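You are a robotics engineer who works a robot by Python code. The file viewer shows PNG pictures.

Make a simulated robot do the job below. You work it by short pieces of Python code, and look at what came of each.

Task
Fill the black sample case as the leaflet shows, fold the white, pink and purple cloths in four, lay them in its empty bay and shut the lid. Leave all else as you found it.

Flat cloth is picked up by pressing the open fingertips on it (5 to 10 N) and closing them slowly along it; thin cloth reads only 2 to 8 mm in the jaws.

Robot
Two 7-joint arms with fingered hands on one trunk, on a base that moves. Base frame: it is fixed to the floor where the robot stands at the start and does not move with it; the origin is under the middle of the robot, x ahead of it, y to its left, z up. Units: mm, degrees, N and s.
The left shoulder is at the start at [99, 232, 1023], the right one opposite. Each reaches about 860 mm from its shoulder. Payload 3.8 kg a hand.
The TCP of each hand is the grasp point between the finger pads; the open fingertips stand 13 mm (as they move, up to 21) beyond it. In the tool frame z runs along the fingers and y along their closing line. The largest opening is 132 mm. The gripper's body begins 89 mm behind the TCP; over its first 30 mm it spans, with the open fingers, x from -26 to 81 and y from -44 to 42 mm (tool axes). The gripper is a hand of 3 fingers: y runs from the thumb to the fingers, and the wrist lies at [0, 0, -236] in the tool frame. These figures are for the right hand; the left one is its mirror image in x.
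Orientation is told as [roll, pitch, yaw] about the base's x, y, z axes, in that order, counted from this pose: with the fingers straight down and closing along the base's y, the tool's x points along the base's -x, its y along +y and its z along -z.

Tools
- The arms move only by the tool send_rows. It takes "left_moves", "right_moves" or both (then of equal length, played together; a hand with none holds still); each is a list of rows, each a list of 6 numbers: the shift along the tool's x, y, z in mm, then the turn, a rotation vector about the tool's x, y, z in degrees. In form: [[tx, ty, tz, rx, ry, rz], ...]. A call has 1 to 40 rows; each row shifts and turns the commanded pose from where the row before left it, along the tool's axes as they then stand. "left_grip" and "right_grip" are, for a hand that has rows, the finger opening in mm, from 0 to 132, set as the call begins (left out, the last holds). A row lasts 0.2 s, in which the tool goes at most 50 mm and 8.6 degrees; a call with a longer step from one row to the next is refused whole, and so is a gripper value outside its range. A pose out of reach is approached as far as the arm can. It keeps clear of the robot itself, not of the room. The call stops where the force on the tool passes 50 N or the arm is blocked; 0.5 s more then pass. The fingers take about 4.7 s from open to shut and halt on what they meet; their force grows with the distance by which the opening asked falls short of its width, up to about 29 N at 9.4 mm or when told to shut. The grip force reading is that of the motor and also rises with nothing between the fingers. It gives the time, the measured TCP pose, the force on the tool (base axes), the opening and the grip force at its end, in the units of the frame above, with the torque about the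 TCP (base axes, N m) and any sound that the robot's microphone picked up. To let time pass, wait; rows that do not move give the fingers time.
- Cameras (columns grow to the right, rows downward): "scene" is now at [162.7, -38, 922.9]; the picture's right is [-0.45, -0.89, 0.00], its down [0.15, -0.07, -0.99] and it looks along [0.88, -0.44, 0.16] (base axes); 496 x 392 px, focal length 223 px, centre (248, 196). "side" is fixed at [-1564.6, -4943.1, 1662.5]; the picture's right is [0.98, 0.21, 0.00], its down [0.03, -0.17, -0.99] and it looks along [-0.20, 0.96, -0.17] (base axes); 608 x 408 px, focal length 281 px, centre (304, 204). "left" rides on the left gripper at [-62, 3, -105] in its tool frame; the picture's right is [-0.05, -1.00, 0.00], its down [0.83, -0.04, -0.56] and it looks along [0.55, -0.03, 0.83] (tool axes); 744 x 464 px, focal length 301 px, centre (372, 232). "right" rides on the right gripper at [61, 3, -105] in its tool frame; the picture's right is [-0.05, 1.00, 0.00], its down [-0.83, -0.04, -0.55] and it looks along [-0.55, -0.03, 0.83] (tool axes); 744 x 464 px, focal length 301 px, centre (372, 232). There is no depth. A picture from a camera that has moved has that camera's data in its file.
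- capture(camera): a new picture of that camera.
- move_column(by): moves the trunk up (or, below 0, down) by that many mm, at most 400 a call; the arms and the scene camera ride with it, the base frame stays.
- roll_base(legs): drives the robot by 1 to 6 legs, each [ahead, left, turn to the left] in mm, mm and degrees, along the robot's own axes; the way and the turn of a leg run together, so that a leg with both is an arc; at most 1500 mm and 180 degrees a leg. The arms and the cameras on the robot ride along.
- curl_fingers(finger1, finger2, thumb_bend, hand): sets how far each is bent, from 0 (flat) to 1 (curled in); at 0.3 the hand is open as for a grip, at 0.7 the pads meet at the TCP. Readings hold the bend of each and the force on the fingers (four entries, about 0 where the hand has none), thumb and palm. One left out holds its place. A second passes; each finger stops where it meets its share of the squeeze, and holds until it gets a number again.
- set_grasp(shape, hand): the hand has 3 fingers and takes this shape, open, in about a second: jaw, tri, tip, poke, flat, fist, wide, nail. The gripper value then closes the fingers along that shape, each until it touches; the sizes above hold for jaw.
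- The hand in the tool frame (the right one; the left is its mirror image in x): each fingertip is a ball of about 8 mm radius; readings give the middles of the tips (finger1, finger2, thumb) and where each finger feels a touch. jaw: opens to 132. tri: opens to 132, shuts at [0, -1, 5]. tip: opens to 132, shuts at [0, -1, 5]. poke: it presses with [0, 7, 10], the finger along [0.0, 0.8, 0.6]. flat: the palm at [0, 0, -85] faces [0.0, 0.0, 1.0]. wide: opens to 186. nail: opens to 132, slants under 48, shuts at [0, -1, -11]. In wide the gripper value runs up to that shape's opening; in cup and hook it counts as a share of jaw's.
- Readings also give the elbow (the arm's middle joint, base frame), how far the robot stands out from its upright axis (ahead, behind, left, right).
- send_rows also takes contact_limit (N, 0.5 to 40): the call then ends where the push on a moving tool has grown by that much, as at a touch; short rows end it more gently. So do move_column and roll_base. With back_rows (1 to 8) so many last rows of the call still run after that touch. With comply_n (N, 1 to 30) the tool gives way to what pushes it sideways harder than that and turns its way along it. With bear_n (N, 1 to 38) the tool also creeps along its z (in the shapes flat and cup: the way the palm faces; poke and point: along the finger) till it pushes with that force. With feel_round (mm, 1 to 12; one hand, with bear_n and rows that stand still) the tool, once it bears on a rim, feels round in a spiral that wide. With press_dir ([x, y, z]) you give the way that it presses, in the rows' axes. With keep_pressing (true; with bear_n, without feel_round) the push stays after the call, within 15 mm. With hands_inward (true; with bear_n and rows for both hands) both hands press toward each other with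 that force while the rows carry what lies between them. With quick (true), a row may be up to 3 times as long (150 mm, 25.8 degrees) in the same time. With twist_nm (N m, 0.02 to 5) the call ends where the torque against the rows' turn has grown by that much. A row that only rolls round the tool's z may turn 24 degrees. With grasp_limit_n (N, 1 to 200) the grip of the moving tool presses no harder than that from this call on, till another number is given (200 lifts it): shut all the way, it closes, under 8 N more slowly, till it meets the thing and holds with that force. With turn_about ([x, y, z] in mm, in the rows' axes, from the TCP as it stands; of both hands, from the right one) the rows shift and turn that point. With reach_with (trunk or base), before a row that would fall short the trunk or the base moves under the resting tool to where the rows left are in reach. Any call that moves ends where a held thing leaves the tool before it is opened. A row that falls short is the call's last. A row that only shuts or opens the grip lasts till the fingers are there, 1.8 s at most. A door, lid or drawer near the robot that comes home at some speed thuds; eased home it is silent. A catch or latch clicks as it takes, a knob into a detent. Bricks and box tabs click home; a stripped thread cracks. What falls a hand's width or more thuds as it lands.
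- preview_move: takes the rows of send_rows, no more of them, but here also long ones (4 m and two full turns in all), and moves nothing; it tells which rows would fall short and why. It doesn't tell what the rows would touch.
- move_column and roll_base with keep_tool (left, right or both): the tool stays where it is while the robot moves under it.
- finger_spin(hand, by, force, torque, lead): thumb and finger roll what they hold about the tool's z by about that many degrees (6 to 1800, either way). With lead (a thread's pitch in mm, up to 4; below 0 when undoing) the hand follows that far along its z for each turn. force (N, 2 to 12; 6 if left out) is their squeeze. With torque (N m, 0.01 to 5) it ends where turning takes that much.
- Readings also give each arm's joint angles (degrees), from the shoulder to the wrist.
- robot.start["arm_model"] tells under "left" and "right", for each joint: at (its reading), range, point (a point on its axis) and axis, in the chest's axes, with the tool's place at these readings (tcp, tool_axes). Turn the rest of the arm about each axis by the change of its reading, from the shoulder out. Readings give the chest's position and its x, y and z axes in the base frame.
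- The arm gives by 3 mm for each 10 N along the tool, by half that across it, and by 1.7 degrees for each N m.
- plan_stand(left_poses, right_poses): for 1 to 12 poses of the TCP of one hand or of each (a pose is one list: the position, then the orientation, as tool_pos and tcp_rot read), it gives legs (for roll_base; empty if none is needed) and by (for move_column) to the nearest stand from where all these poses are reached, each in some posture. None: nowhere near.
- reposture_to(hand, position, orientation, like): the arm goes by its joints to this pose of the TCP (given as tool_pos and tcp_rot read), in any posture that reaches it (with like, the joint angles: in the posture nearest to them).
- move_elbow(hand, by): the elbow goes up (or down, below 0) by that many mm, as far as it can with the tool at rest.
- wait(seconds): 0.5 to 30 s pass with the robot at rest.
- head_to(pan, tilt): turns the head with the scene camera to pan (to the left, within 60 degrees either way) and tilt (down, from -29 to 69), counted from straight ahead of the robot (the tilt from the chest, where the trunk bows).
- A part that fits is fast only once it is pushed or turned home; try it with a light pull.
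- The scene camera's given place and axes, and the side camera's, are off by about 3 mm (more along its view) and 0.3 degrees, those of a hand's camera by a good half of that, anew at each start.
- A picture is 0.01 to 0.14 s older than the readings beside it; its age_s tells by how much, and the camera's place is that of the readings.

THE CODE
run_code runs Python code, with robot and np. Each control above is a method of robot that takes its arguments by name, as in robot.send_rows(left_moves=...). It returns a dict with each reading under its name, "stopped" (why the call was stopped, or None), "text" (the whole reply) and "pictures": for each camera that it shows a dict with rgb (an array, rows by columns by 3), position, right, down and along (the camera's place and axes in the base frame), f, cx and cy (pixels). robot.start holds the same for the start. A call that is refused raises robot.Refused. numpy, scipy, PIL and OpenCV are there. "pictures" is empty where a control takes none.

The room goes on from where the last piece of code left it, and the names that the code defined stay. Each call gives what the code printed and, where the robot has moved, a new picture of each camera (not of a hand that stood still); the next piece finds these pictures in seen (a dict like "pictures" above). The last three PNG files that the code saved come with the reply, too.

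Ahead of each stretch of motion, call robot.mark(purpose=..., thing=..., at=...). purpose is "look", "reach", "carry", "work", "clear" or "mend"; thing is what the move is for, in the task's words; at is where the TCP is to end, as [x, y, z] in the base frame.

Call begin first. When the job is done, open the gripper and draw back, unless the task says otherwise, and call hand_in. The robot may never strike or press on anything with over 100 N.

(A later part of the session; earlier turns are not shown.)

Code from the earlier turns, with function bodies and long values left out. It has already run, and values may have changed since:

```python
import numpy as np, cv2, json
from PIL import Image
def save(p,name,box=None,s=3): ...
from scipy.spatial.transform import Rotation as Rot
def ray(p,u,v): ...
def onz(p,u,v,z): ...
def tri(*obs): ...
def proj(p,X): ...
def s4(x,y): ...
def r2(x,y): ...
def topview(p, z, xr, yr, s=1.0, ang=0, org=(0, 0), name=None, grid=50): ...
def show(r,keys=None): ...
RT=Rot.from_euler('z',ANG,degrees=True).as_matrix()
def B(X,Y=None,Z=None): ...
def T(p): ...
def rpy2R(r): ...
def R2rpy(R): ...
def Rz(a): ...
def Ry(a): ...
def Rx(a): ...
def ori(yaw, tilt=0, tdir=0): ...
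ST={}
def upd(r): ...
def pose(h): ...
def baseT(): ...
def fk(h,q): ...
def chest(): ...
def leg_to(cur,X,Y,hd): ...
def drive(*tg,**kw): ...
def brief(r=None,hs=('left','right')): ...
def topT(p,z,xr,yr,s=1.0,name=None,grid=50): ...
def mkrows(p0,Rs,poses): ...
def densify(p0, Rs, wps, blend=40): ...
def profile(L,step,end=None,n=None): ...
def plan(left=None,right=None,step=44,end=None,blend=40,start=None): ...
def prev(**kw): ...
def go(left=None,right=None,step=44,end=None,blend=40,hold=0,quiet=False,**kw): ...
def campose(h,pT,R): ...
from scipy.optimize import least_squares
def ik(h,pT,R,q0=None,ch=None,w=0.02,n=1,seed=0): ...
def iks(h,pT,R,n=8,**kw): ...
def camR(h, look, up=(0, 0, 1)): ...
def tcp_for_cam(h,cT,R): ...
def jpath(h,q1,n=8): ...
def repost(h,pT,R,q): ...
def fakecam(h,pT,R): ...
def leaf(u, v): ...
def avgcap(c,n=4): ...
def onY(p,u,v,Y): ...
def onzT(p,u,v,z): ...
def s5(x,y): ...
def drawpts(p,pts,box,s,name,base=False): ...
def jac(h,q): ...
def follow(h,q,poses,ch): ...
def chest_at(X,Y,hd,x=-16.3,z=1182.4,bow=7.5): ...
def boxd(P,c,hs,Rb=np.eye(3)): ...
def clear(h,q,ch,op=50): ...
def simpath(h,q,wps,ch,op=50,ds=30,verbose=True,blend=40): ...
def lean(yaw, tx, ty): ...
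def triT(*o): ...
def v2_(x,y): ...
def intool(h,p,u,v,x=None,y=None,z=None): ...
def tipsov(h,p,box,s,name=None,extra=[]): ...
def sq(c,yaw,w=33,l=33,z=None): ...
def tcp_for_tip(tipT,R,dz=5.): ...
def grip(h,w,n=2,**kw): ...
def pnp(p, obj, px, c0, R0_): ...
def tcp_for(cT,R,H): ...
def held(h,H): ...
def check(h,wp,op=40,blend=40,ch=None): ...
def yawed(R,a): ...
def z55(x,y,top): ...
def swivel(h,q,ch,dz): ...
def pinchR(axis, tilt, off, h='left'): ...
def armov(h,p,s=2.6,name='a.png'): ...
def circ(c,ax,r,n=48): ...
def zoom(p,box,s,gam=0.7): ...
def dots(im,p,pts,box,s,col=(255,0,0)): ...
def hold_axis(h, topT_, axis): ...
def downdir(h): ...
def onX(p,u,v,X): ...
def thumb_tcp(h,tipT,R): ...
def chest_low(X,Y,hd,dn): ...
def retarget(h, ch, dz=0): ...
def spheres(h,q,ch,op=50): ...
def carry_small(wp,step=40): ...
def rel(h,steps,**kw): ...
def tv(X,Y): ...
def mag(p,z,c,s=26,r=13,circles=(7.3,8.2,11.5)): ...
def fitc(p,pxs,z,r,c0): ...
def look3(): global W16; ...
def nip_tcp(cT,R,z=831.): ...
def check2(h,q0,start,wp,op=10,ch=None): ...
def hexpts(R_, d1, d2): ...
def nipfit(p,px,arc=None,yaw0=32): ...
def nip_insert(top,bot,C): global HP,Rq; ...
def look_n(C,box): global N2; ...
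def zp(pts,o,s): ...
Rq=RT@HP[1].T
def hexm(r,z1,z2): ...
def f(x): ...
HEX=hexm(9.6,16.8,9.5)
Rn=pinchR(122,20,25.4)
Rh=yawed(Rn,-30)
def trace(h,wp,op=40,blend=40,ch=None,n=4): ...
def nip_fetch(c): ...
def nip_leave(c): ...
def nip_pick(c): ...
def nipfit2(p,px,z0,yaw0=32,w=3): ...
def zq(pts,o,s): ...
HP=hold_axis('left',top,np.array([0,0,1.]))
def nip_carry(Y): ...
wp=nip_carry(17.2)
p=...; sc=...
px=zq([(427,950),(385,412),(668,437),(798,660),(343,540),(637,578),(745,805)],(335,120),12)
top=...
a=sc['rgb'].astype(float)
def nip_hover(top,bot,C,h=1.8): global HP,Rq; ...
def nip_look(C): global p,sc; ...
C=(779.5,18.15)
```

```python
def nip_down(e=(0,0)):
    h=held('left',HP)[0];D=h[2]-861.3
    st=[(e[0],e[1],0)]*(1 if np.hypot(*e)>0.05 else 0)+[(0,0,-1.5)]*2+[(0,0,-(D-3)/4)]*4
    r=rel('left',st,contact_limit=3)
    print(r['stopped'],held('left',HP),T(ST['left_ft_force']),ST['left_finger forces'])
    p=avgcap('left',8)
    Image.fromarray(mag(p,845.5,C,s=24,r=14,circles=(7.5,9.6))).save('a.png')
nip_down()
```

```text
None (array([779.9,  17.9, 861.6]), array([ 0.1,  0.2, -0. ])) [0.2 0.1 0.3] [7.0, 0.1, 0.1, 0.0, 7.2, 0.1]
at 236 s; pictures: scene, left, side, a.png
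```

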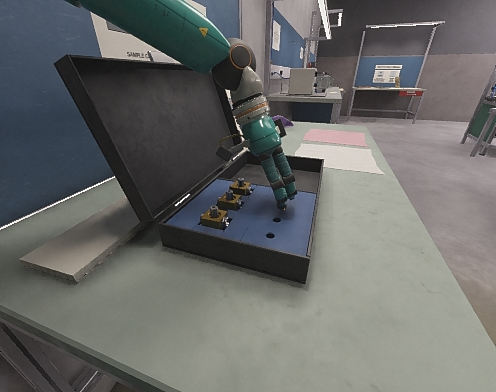

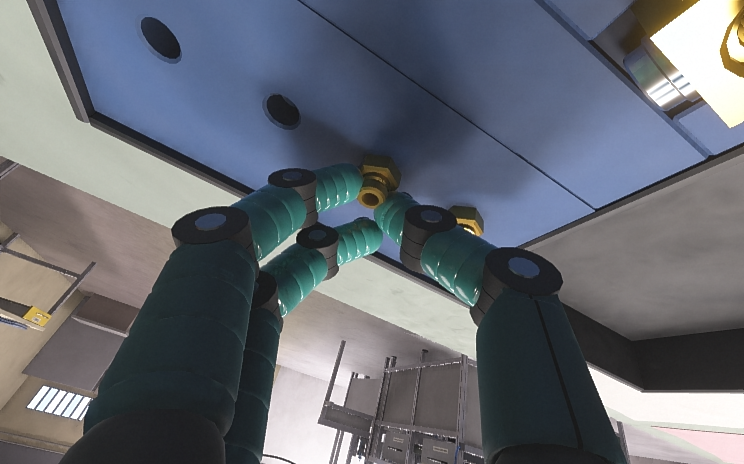

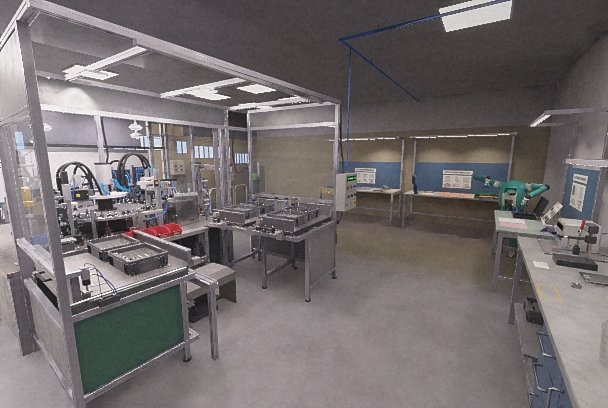

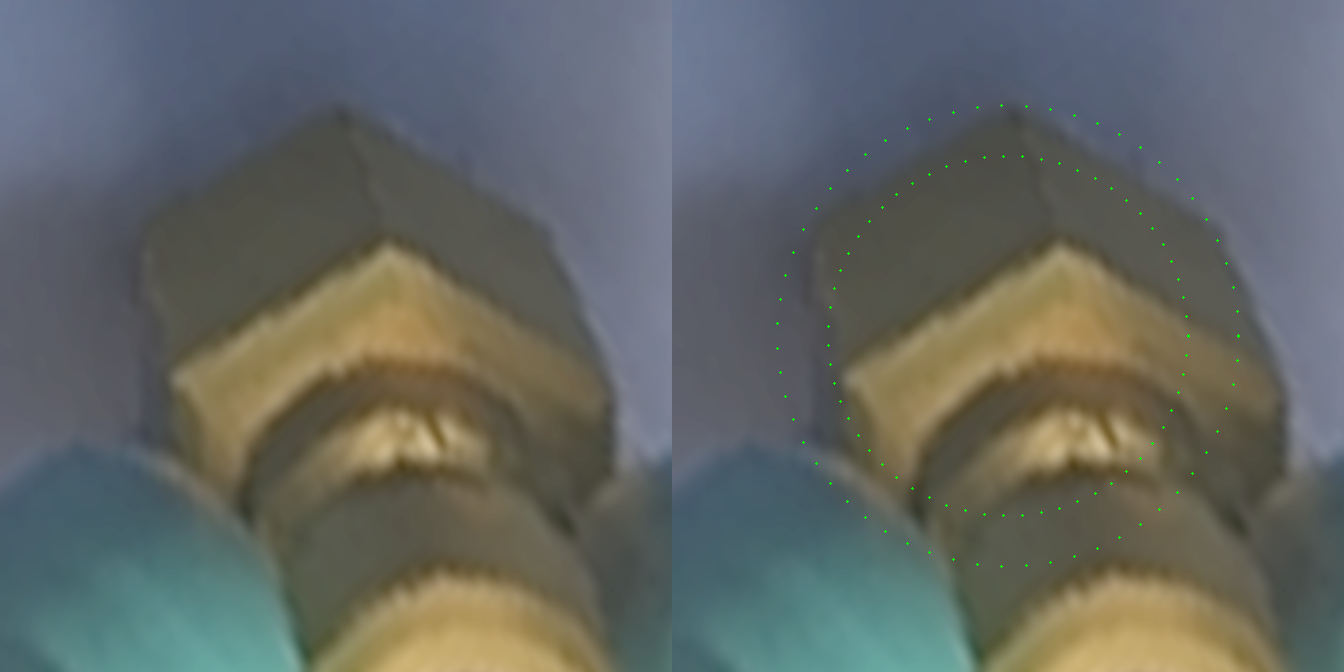

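```python
c=(1066.5,-68.8)
gn,wp=nip_fetch(c);trace('left',wp,22)
gn,p=nip_leave(c)
im=topT(p,834.3,(c[0]-20,c[0]+20),(c[1]-20,c[1]+20),20,'a.png',5)
```

```text
[776.  14. 881.] [ 87.  71. -98.  92. -62.  44.  73.] 0.2 (51, 'lid', 'fore')
[785.  60. 898.] [  92.   77. -102.  106.  -70.   42.   84.] 0.0 (64, 'lid', 'fore')
[798. 117. 902.] [  95.   83. -106.  120.  -82.   41.   98.] 0.0 (68, 'lid', 'fore')
[827. 166. 901.] [  95.   90. -109.  132.  -91.   41.  105.] 0.0 (66, 'lid', 'fore')
[871. 202. 896.] [  93.  100. -112.  139.  -95.   40.  102.] 0.0 (43, 'post', 'upper')
[926. 215. 893.] [  90.  112. -115.  141.  -96.   38.   99.] 0.0 (17, 'post', 'upper')
[985. 216. 891.] [  88.  123. -117.  140.  -91.   37.   91.] 0.0 (29, 'lid', 'fing')
[1044.  216.  889.] [  86.  131. -119.  135.  -85.   36.   82.] 0.0 (57, 'lid', 'palm')
[1082.  193.  886.] [  87.  131. -120.  128.  -78.   36.   78.] 0.3 (50, 'post', 'fore')
[1092.  139.  881.] [  91.  123. -122.  117.  -70.   36.   73.] 0.0 (28, 'lid', 'fing')
[1091.   80.  876.] [  93.  113. -123.  106.  -61.   37.   68.] 0.0 (18, 'post', 'upper')
[1084.   21.  873.] [  92.  103. -123.   94.  -51.   38.   62.] 0.0 (22, 'lid', 'fing')
[1077.  -38.  870.] [  89.   92. -120.   79.  -41.   41.   55.] 0.0 (16, 'lid', 'fing')
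[1074.  -68.  868.] [  86.   87. -118.   70.  -37.   45.   52.] 0.0 (13, 'lid', 'fing')
check: least (13, 'lid', 'fing') at [1074.  -68.  868.] end (13, 'lid', 'fing') margin 3 err 0.3 q [  86.   87. -118.   70.  -37.   45.   52.]
t 241.3 stopped None [("left joints allow a turn about the tool's z of", [230.0, -130.0]), ('stops so far', 1)]
left T [1073.3  -67.1  868.7] rpyT [ 9.  18.  58.9] F [0.1 0.  0.3] open 21.1 gf 0.0 ff [0.0, 0.1, 0.0, 0.0, 0.0, 0.0] q [86.6, 87.0, -117.6, 70.0, -36.9, 44.7, 52.1] elb [1155.3  231.6 1245. ]
at 241 s; pictures: scene, left, side, a.png
```

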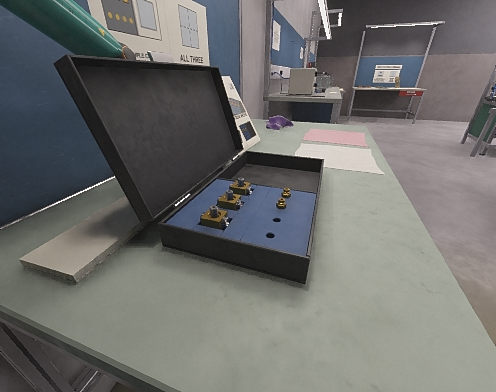

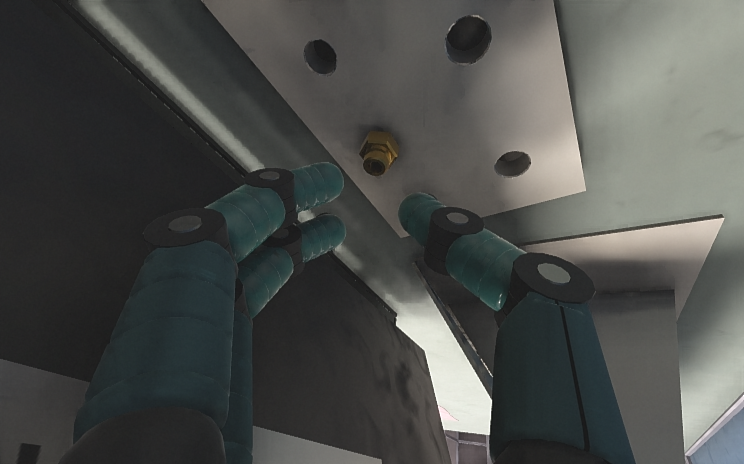

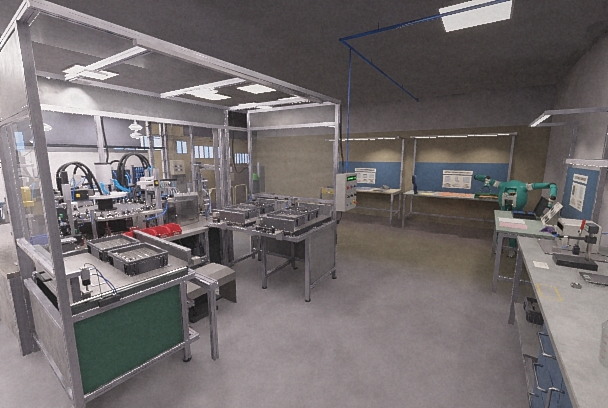

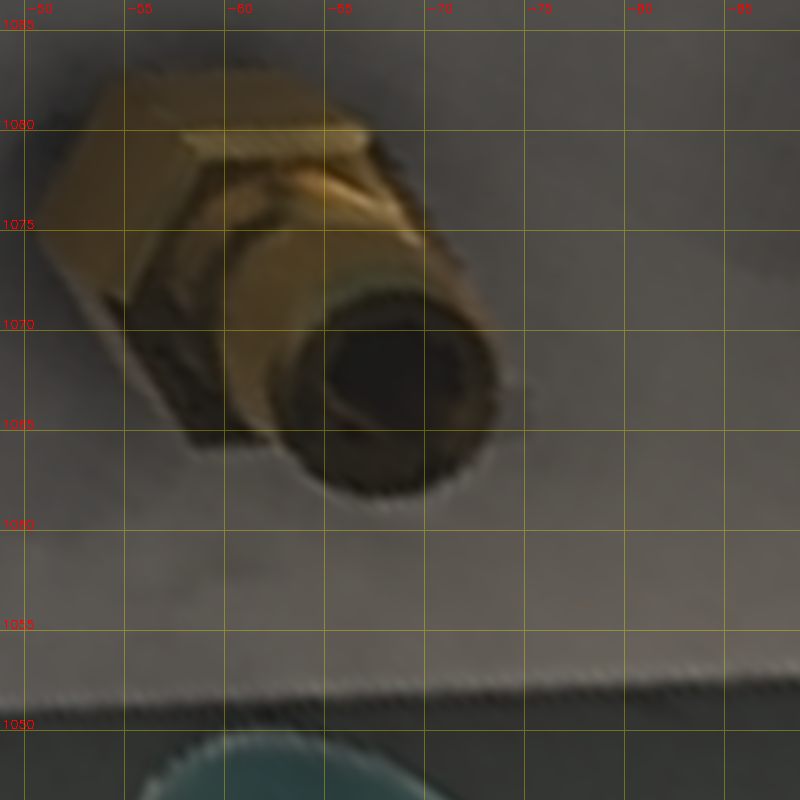

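```python
def nip_bring(C):
    p0=T(pose('left')[0]);Y=C[1]
    wp=[(p0+(0,0,14),Rn,4),(p0+(8,6,32),Rn,15),((1090,115,880),Rn,50),((1075,218,890),Rh,60),((865,216,895),Rh,60),((795,max(150,Y+55),897),Rq,30),(tcp_for((C[0],Y+14,886),Rq,HP),Rq,10),(tcp_for((*C,877),Rq,HP),Rq)]
    if check('left',wp,4)>8:
        robot.mark(purpose="carry",thing="nipple",at=list(B(wp[-1][0])))
        go(left=wp[:2],step=8,quiet=True)
        r=go(left=wp[2:],end=10)
        print(held('left',HP))
        nip_look(C);Image.fromarray(zoom(p,(335,120,410,220),12)).save('b.png')
gn=nip_pick((1067.1,-68.55))
ff=ST['left_finger forces']
C=(779.5,62.8)
if gn is not None and ff[0]>4 and ff[4]>4: nip_bring(C)
```

```text
check: least (12, 'lid', 'fing') at [1070.  -69.  859.] end (15, 'lid', 'fing') margin 30 err 0.2 q [  82.   83. -117.   67.  -34.   42.   50.]
None [ 0.3  0.1 -0. ]
t 245.0 stopped None [('left_mean force', [-0.27, -0.16, 0.87]), ('left_touch', [[-10.0, 7.5, 8.5], None, [-4.1, -6.2, 5.1]]), ('right_mean force', [-0.07, 0.12, -0.58]), ("left joints allow a turn about the tool's z of", [230.0, -140.0]), ('stops so far', 1)]
left T [1067.2  -72.4  837.8] rpyT [ 8.9 18.  58.9] F [-0.2 -0.1  0.8] open 4.7 gf 3.8 ff [3.0, 0.0, 0.0, 0.0, 3.1, 0.1] q [81.7, 83.1, -115.9, 66.7, -34.2, 42.3, 49.9] elb [1145.2  219.2 1225. ]
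[[-12.2, 12.2, 4.9], [11.5, 6.4, 4.1], [0.1, -10.7, 4.0]] [[-10.0, 7.5, 8.5], None, [-4.1, -6.2, 5.1]]
at 245 s; pictures: scene, left, side
```

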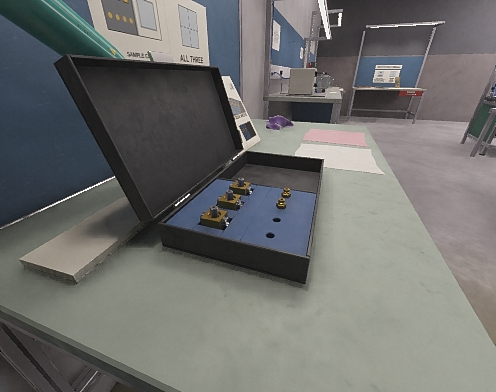

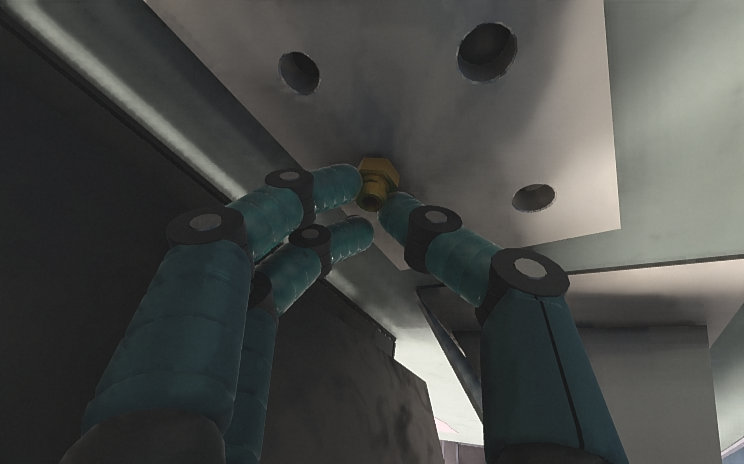

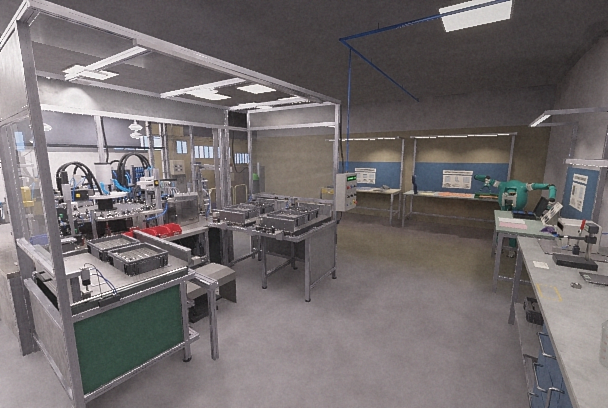

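```python
r=upd(robot.wait(0.5));ff=ST['left_finger forces'];print(ff,ST['left_opening'])
if ff[0]>2.5 and ff[4]>2.5: nip_bring(C)
```

```text
Traceback (most recent call last):
  File "code117", line 1, in <module>
    r=upd(robot.wait(0.5));ff=ST['left_finger forces'];print(ff,ST['left_opening'])
          ~~~~~~~~~~^^^^^
TypeError: Robot.__getattr__.<locals>.call() takes 0 positional arguments but 1 was given
at 245 s; pictures: none, as the robot has not moved
```

```python
r=upd(robot.wait(seconds=0.5));ff=ST['left_finger forces'];print(ff,ST['left_opening'])
if ff[0]>2.5 and ff[4]>2.5: nip_bring(C)
```

```text
[3.0, 0.0, 0.0, 0.0, 2.8, 0.0] 4.7
check: least (16, 'lid', 'fing') at [1068.  -72.  853.] end (59, 'lid', 'fore') margin 3 err 0.3 q [  92.   75. -106.  104.  -67.   38.   82.]
t 251.6 stopped None [('left_touch', [[-8.9, 5.7, 7.0], None, [-4.1, -5.9, 5.0]]), ("left joints allow a turn about the tool's z of", [260.0, -120.0]), ('stops so far', 1)]
left T [775.3  59.7 879.9] rpyT [12.8 20.8 30.3] F [ 0.2 -0.2 -0.4] open 3.7 gf 3.4 ff [2.9, 0.0, 0.1, 0.0, 2.8, 0.1] q [90.4, 74.7, -103.9, 103.9, -68.7, 38.9, 82.6] elb [1096.   188.3 1244. ]
(array([779.4,  63.6, 875.7]), array([-0. , -0.1, -0. ]))
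cols from 270 rows from 213
[[ 72  75  80  30  31  42  37  32  37  33  44  42  89 112]
 [ 70  71  73  63  21  25  33  30  22  28 120  97 108 108]
 [ 70  69  69  80  37  24  37  52  51  82 158  90  96 103]
 [ 64  66  68  76  41  22  54  54  48  87 145  84  94 100]
 [ 64  64  69  75  42  29  41  41  30  87 160  79  91  93]
 [ 62  62  68  69  43  41  39  45  46  79 182  83  89  90]
 [ 58  59  66  43  18  35  39  48  53  60  57  81  87  87]
 [ 55  56  59  23  20  20  17  23  14  12  16  75  83  84]
 [ 54  53  53  32  20  20  19  18  17  14  41  84  81  82]
 [ 52  52  51  52  45  28  29  16  30  53  76  77  76  79]]
cam [ 86.9  27.  108.5]
at 252 s; pictures: scene, left, side, c.png, a.png, b.png
```

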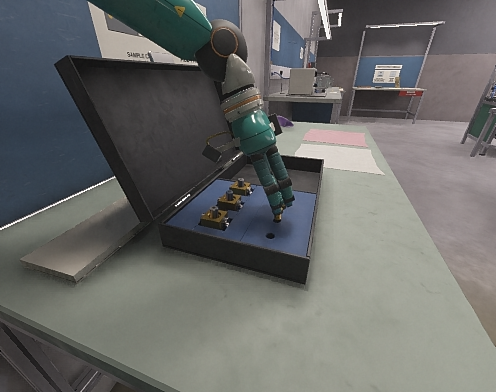

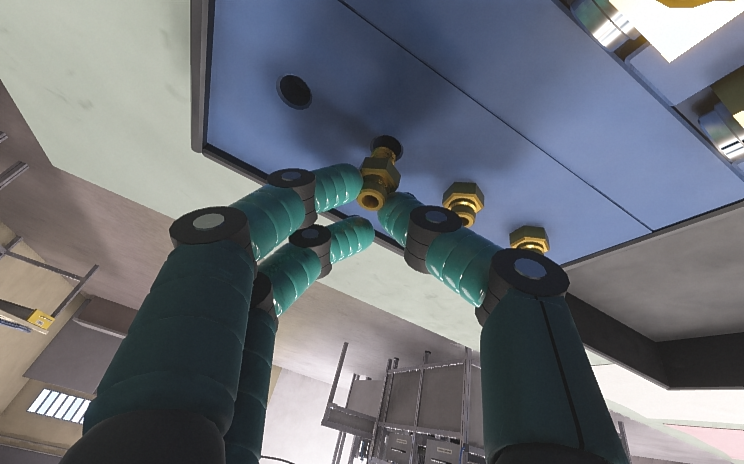

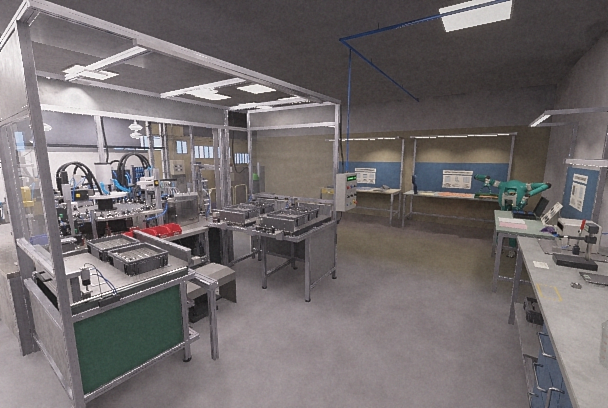

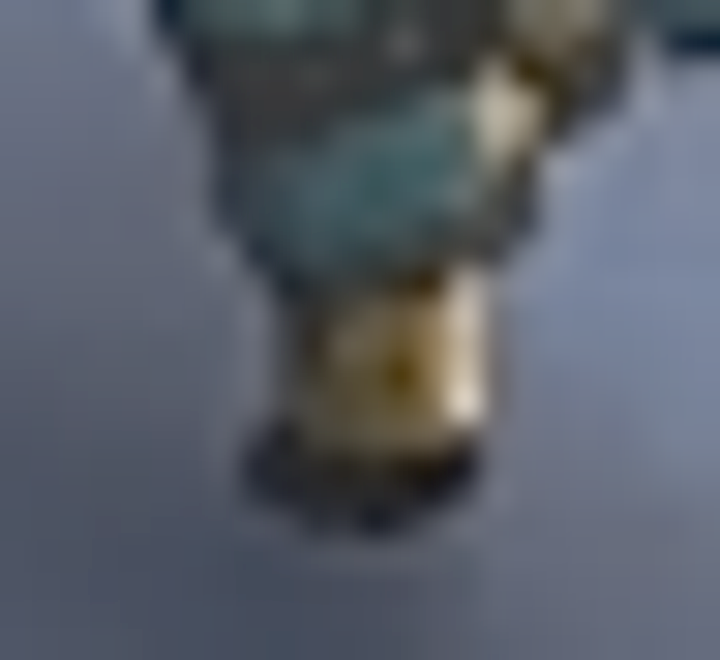

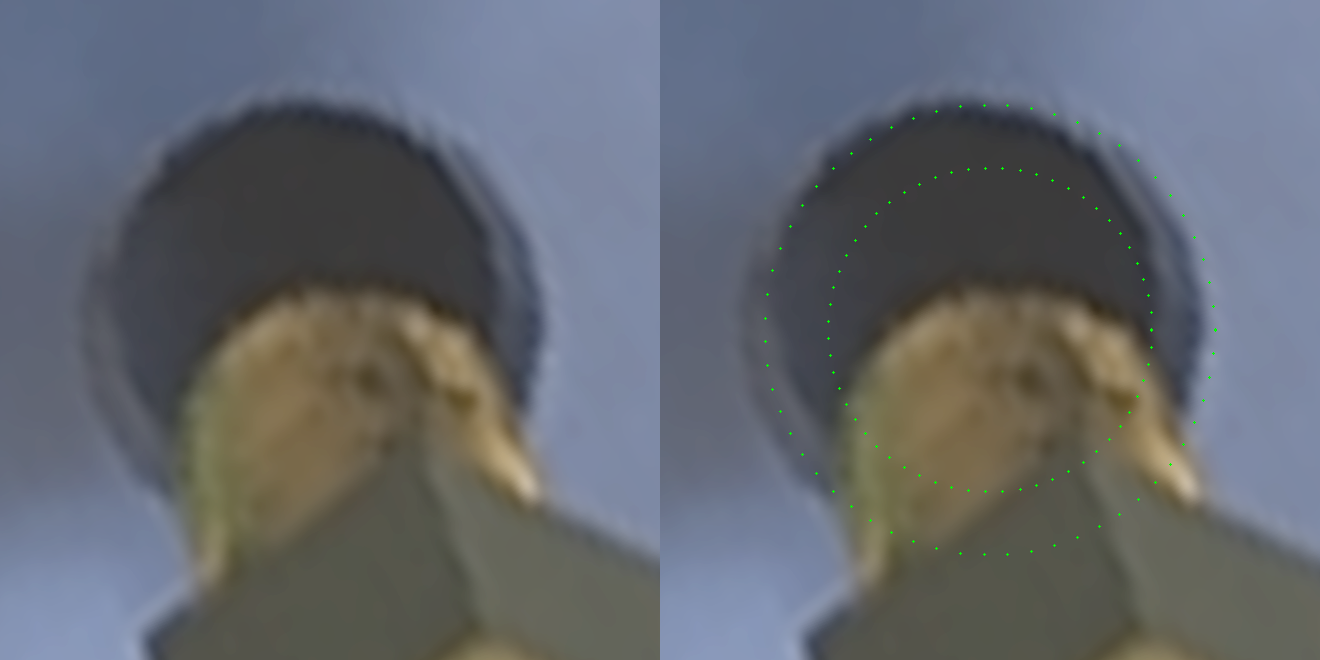

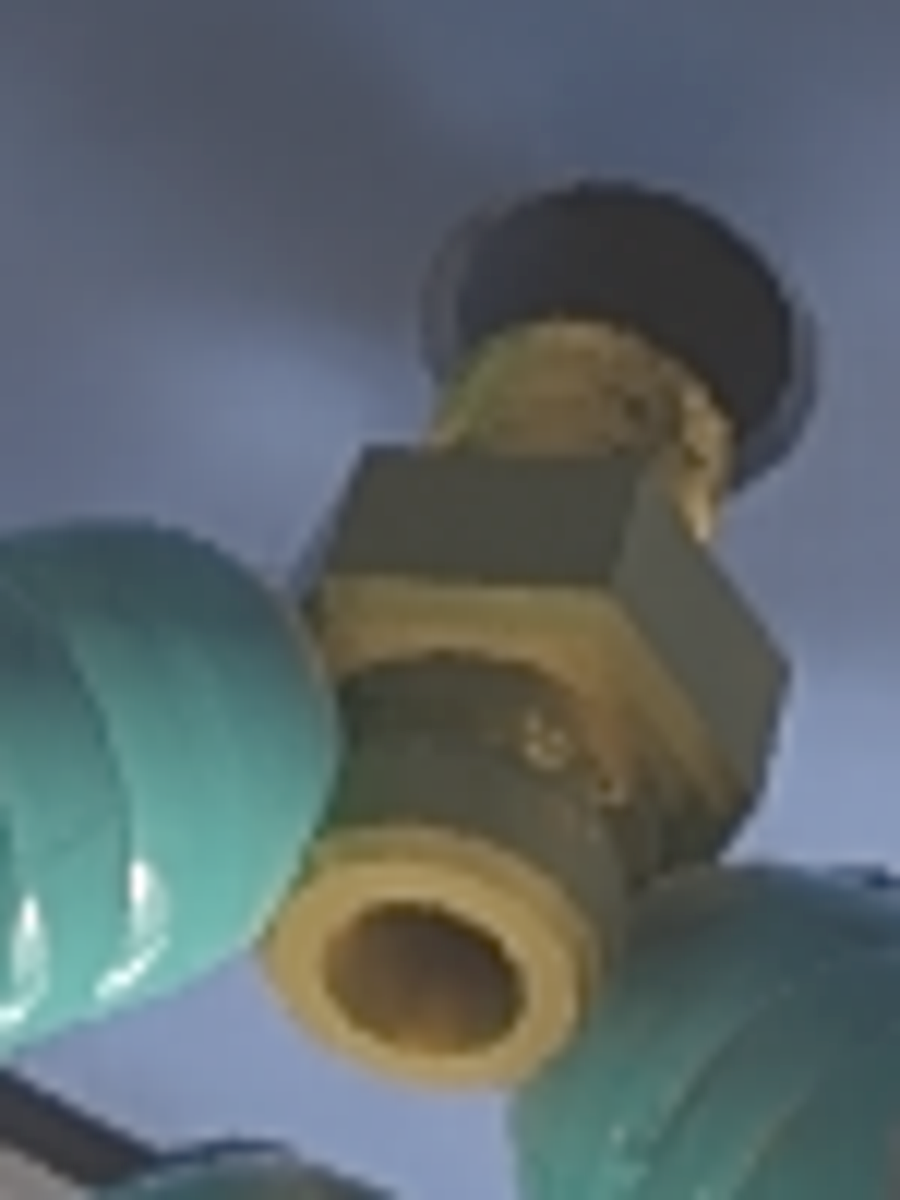

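```python
def nip_set(off,h):
    h0=held('left',HP)[0];want=h0[:2]-np.array(off)
    robot.mark(purpose="work",thing="nipple",at=list(B(T(pose('left')[0])+np.array([-off[0],-off[1],-h-11]))))
    rel('left',[(-off[0],-off[1],-(h-1.5))])
    e=want-held('left',HP)[0][:2];print('res',e)
    if np.hypot(*e)>0.7: 
        rel('left',[(e[0]*0.8,e[1]*0.8,0)]);e=want-held('left',HP)[0][:2];print('res',e)
    nip_down(e*0.7 if np.hypot(*e)>0.25 else (0,0))
C=(779.5,63.37)
nip_set((-1.3,-0.35),3.3)
```

```text
res [0.5 0. ]
None (array([780.6,  63.2, 862. ]), array([-0. , -0.1,  0.1])) [ 0.  -0.3 -0.4] [2.8, 0.1, 0.1, 0.0, 2.8, 0.0]
at 254 s; pictures: scene, left, side, a.png
```

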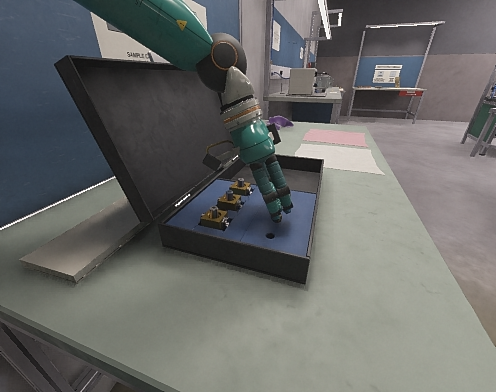

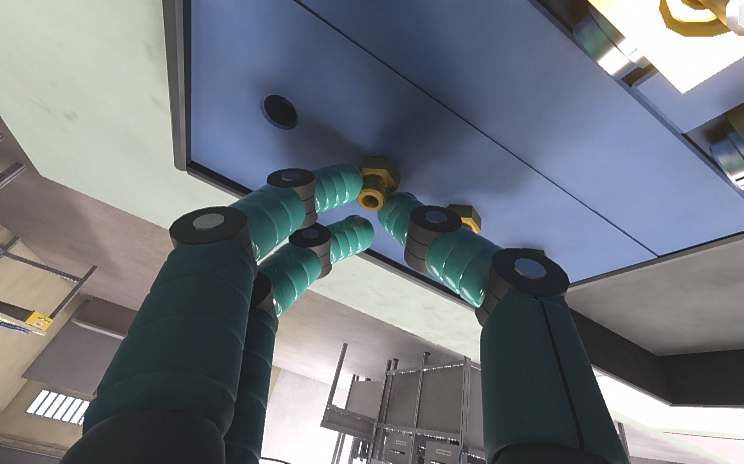

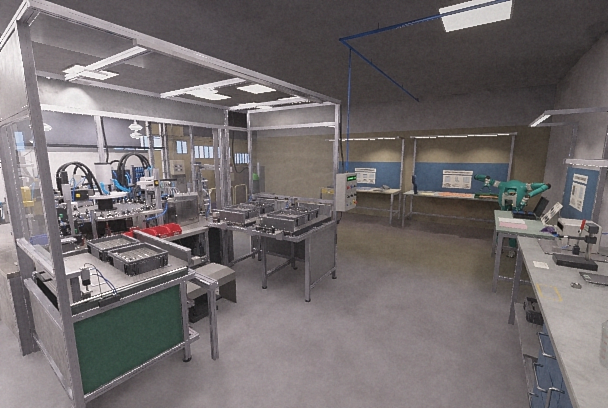

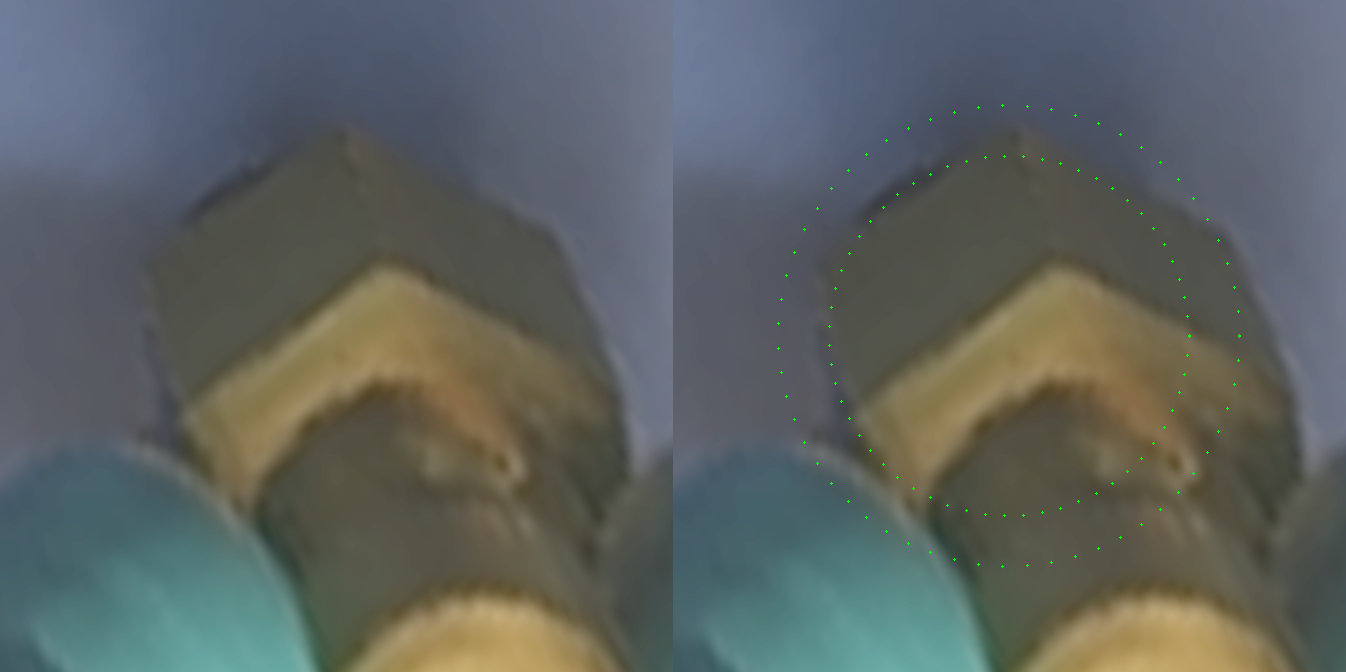

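```python
c=(1069.3,-116.5)
gn,wp=nip_fetch(c);trace('left',wp,22)
gn,p=nip_leave(c)
im=topT(p,834.3,(c[0]-20,c[0]+20),(c[1]-20,c[1]+20),20,'a.png',5)
```

```text
[777.  59. 881.] [  90.   75. -104.  104.  -69.   39.   82.] 0.3 (55, 'lid', 'fore')
[790. 104. 900.] [  96.   80. -107.  116.  -78.   39.   95.] 0.0 (69, 'lid', 'fore')
[817. 155. 902.] [  98.   87. -111.  129.  -89.   40.  105.] 0.0 (69, 'lid', 'fore')
[859. 195. 897.] [  96.   97. -114.  137.  -95.   39.  104.] 0.0 (54, 'post', 'upper')
[911. 214. 894.] [  93.  109. -117.  141.  -97.   38.  100.] 0.0 (19, 'post', 'upper')
[971. 216. 892.] [  91.  120. -119.  140.  -93.   38.   93.] 0.0 (27, 'lid', 'fing')
[1031.  217.  890.] [  89.  130. -121.  136.  -87.   37.   84.] 0.0 (50, 'lid', 'palm')
[1076.  201.  887.] [  89.  132. -122.  130.  -81.   36.   80.] 0.1 (55, 'post', 'fore')
[1091.  153.  882.] [  93.  125. -124.  120.  -73.   37.   74.] 0.0 (32, 'post', 'fore')
[1093.   93.  878.] [  95.  115. -125.  108.  -64.   37.   69.] 0.0 (20, 'post', 'fore')
[1089.   34.  875.] [  95.  105. -126.   96.  -52.   37.   62.] 0.0 (25, 'lid', 'fing')
[1084.  -26.  872.] [  91.   94. -123.   81.  -41.   41.   55.] 0.0 (21, 'lid', 'fing')
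[1079.  -86.  869.] [  86.   83. -118.   62.  -32.   48.   48.] 0.0 (18, 'lid', 'fing')
[1076. -115.  868.] [  82.   76. -116.   50.  -28.   53.   45.] 0.0 (16, 'lid', 'fing')
check: least (16, 'lid', 'fing') at [1076. -115.  868.] end (16, 'lid', 'fing') margin 3 err 0.3 q [  82.   76. -116.   50.  -28.   53.   45.]
t 259.6 stopped None [("left joints allow a turn about the tool's z of", [220.0, -140.0]), ('stops so far', 1)]
left T [1075.3 -116.4  868.2] rpyT [ 8.7 17.8 58.4] F [ 0.1 -0.3 -0.4] open 21.7 gf 0.1 ff [0.1, 0.0, 0.0, 0.1, 0.1, 0.0] q [80.9, 77.4, -110.9, 50.3, -33.0, 53.9, 46.6] elb [1120.9  198.8 1210.9]
at 260 s; pictures: scene, left, side, a.png
```

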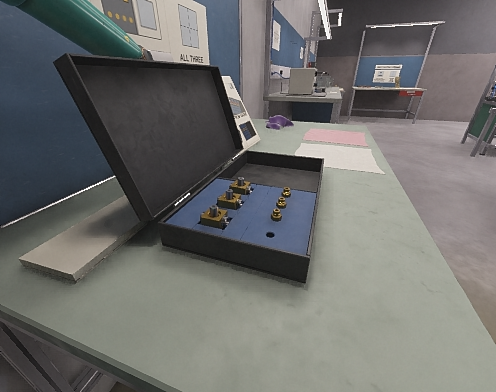

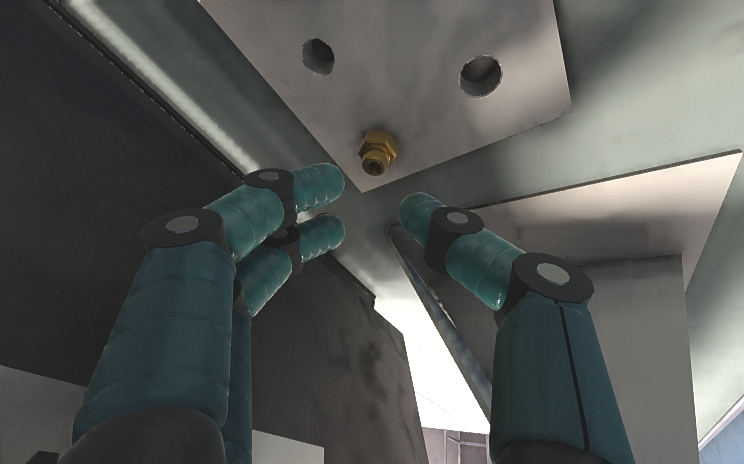

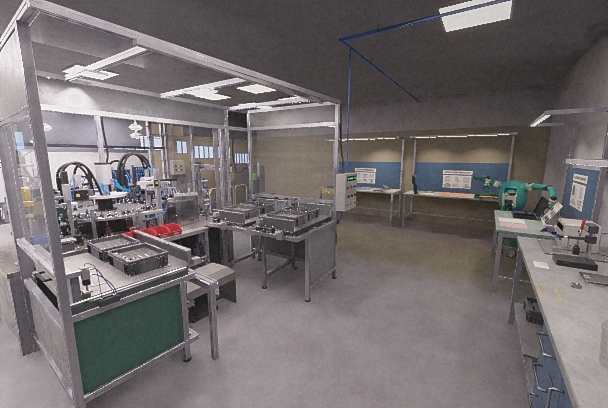

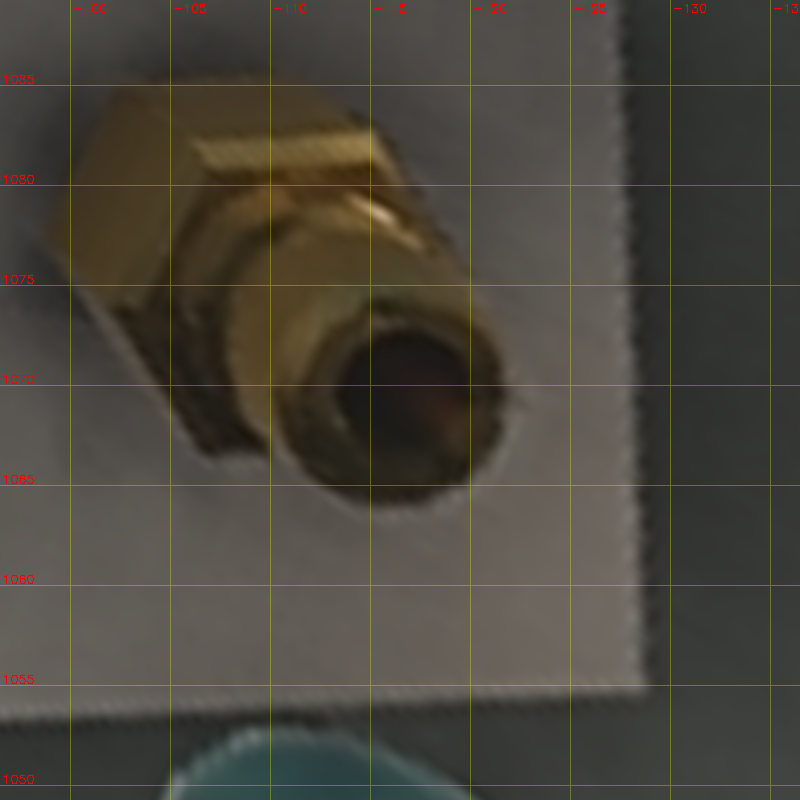

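```python
gn=nip_pick((1069.4,-116.6))
ff=ST['left_finger forces']
C=(779.5,108.6)
if gn is not None and ff[0]>2.5 and ff[4]>2.5: nip_bring(C)
```

```text
check: least (14, 'lid', 'fing') at [1072. -118.  858.] end (17, 'lid', 'fing') margin 37 err 0.2 q [  77.   74. -110.   47.  -31.   52.   45.]
None [ 0.5 -0.1  0.6]
t 264.0 stopped None [('left_mean force', [-0.36, 0.32, 0.61]), ('left_touch', [[-8.3, 9.4, 5.9], None, [-3.3, -3.3, 4.8]]), ('right_mean force', [-0.1, 0.0, -0.39]), ("left joints allow a turn about the tool's z of", [220.0, -140.0]), ('stops so far', 1)]
left T [1070.  -120.6  838.8] rpyT [ 9.  18.2 59. ] F [-0.7  0.2  1. ] open 2.2 gf 5.7 ff [4.1, 0.0, 0.0, 0.0, 4.0, 0.0] q [76.4, 73.7, -109.0, 46.0, -30.5, 52.7, 44.6] elb [1111.8  192.3 1187. ]
[[-12.2, 14.3, 5.5], [12.2, 5.2, 3.9], [0.5, -8.5, 3.8]] [[-8.3, 9.4, 5.9], None, [-3.3, -3.3, 4.8]]
check: least (17, 'post', 'upper') at [1087.   59.  878.] end (56, 'lid', 'fore') margin 3 err 0.3 q [  92.   78. -106.  115.  -78.   36.   94.]
t 270.0 stopped None [('left_touch', [[-8.5, 8.2, 6.2], None, [-2.9, -3.7, 4.9]]), ("left joints allow a turn about the tool's z of", [260.0, -110.0]), ('stops so far', 1)]
left T [776.5 105.5 879.6] rpyT [13.1 20.6 29.9] F [ 0.1 -0.1  0.2] open 1.6 gf 8.4 ff [5.9, 0.0, 0.1, 0.0, 6.3, 0.0] q [93.0, 77.7, -107.8, 114.2, -76.4, 35.3, 92.0] elb [1106.8  196.3 1255. ]
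(array([780.6, 109.4, 875.4]), array([ 0.3, -0.2, -0.5]))
cols from 263 rows from 228
[[ 72  76  43  46  45  43  48  45  46  41  48  47  44  68]
 [ 70  74  58  26  39  34  31  34  24  32  45  42  81  96]
 [ 71  71  76  42  28  32  27  18  11  26 102  70  94  91]
 [ 69  67  72  77  41  52  45  38  35  82 176  87  89  89]
 [ 64  65  71  77  28  47  42  50  37  80 154  69  80  87]
 [ 61  63  71  54  34  44  37  65  35  87 180  76  80  85]
 [ 59  64  52  32  37  59  53  51  33  75 178  60  79  84]
 [ 56  57  50  23  18  57  47  85  45  61  83  12  71  82]
 [ 53  54  52  26  19  18  23  18  20  12  13  13  75  78]
 [ 51  52  53  45  26  19  18  17  17  15  22  57  80  76]]
cam [ 88.3  25.7 108.4]
at 270 s; pictures: scene, left, side, c.png, a.png, b.png
```

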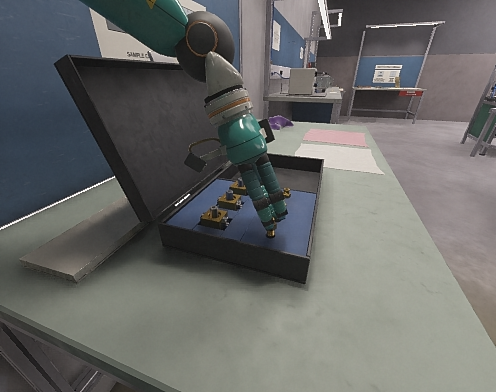

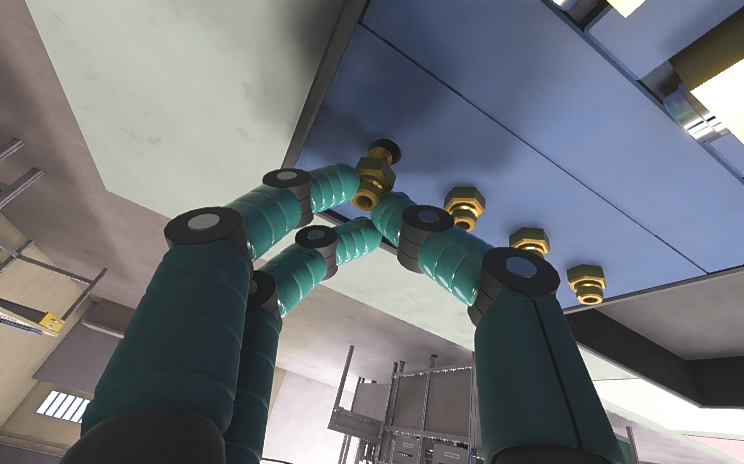

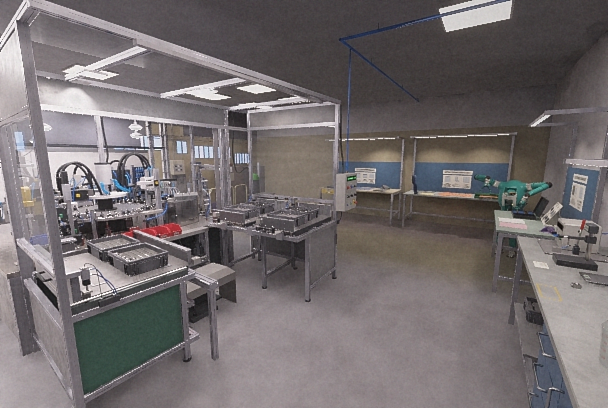

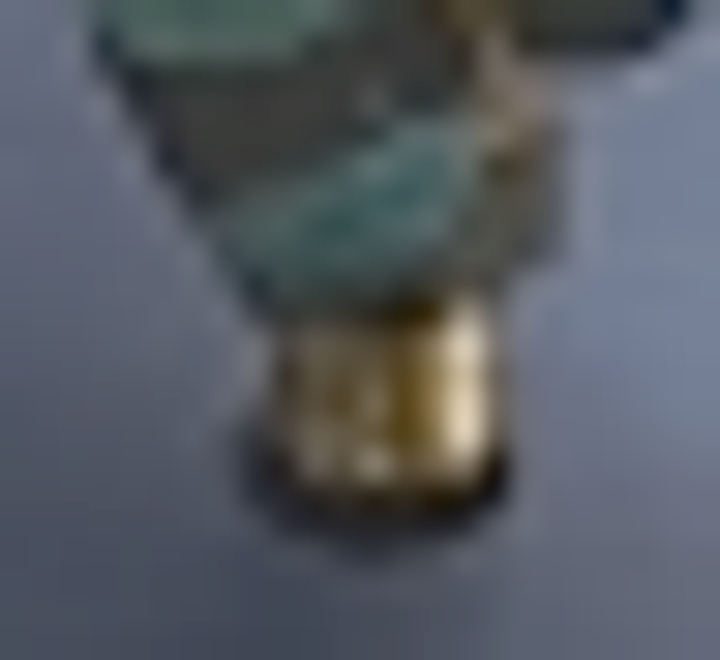

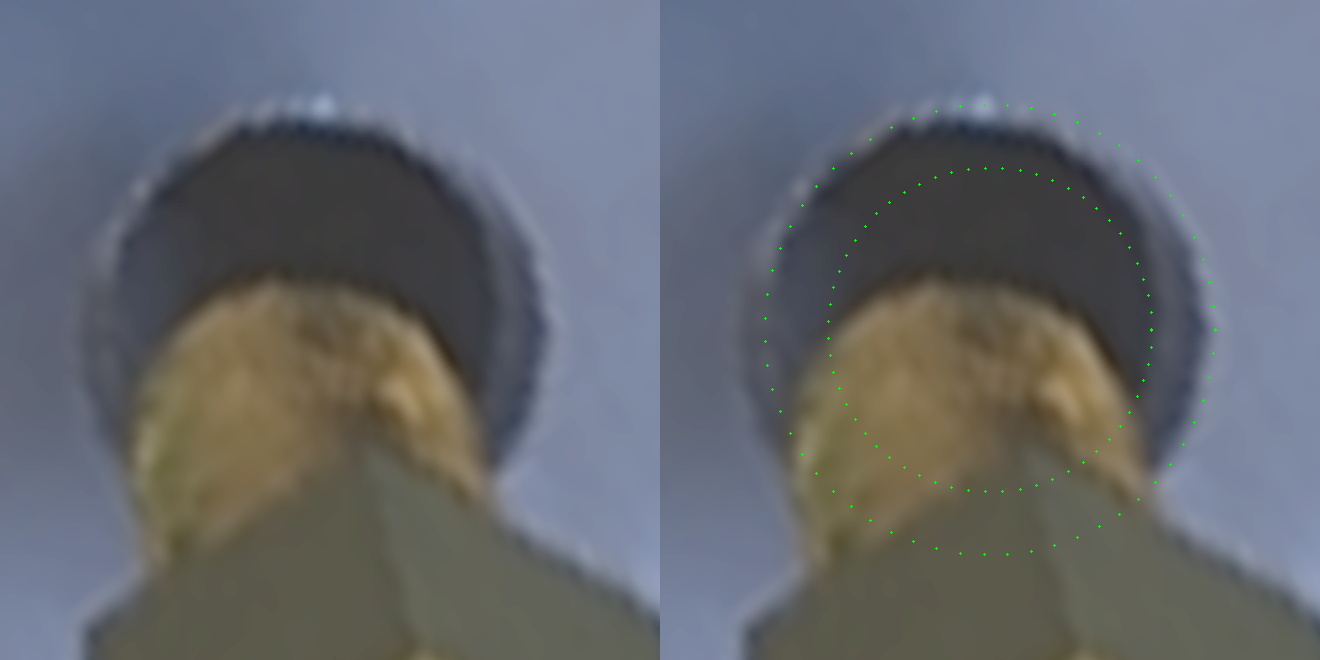

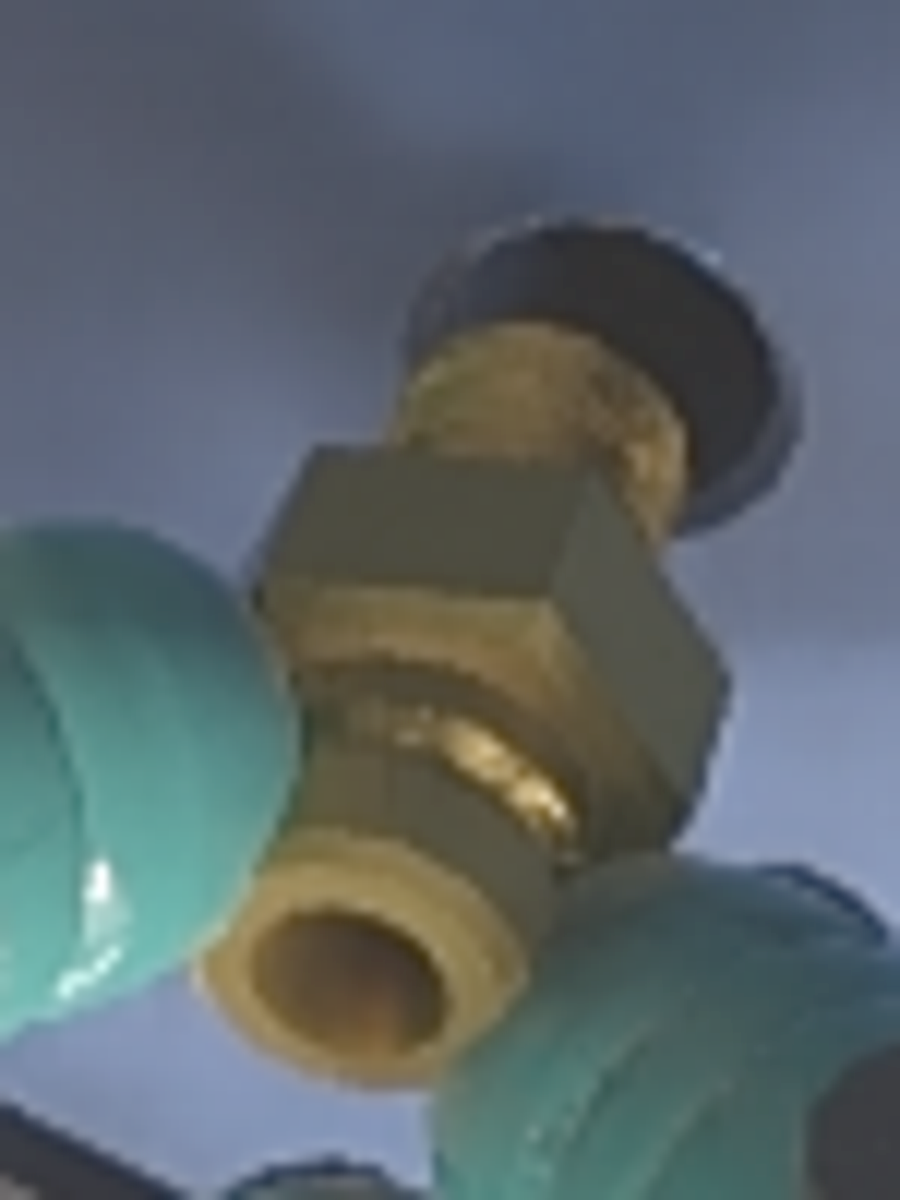

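```python
C=(779.0,109.2)
nip_set((-0.55,1.0),3.2)
```

```text
res [ 0.  -0.2]
None (array([780.8, 109.2, 860.8]), array([ 0.3, -0.2, -0.5])) [ 0.2 -0.3 -0.1] [5.9, 0.0, 0.0, 0.0, 6.3, 0.0]
at 272 s; pictures: scene, left, side, a.png
```

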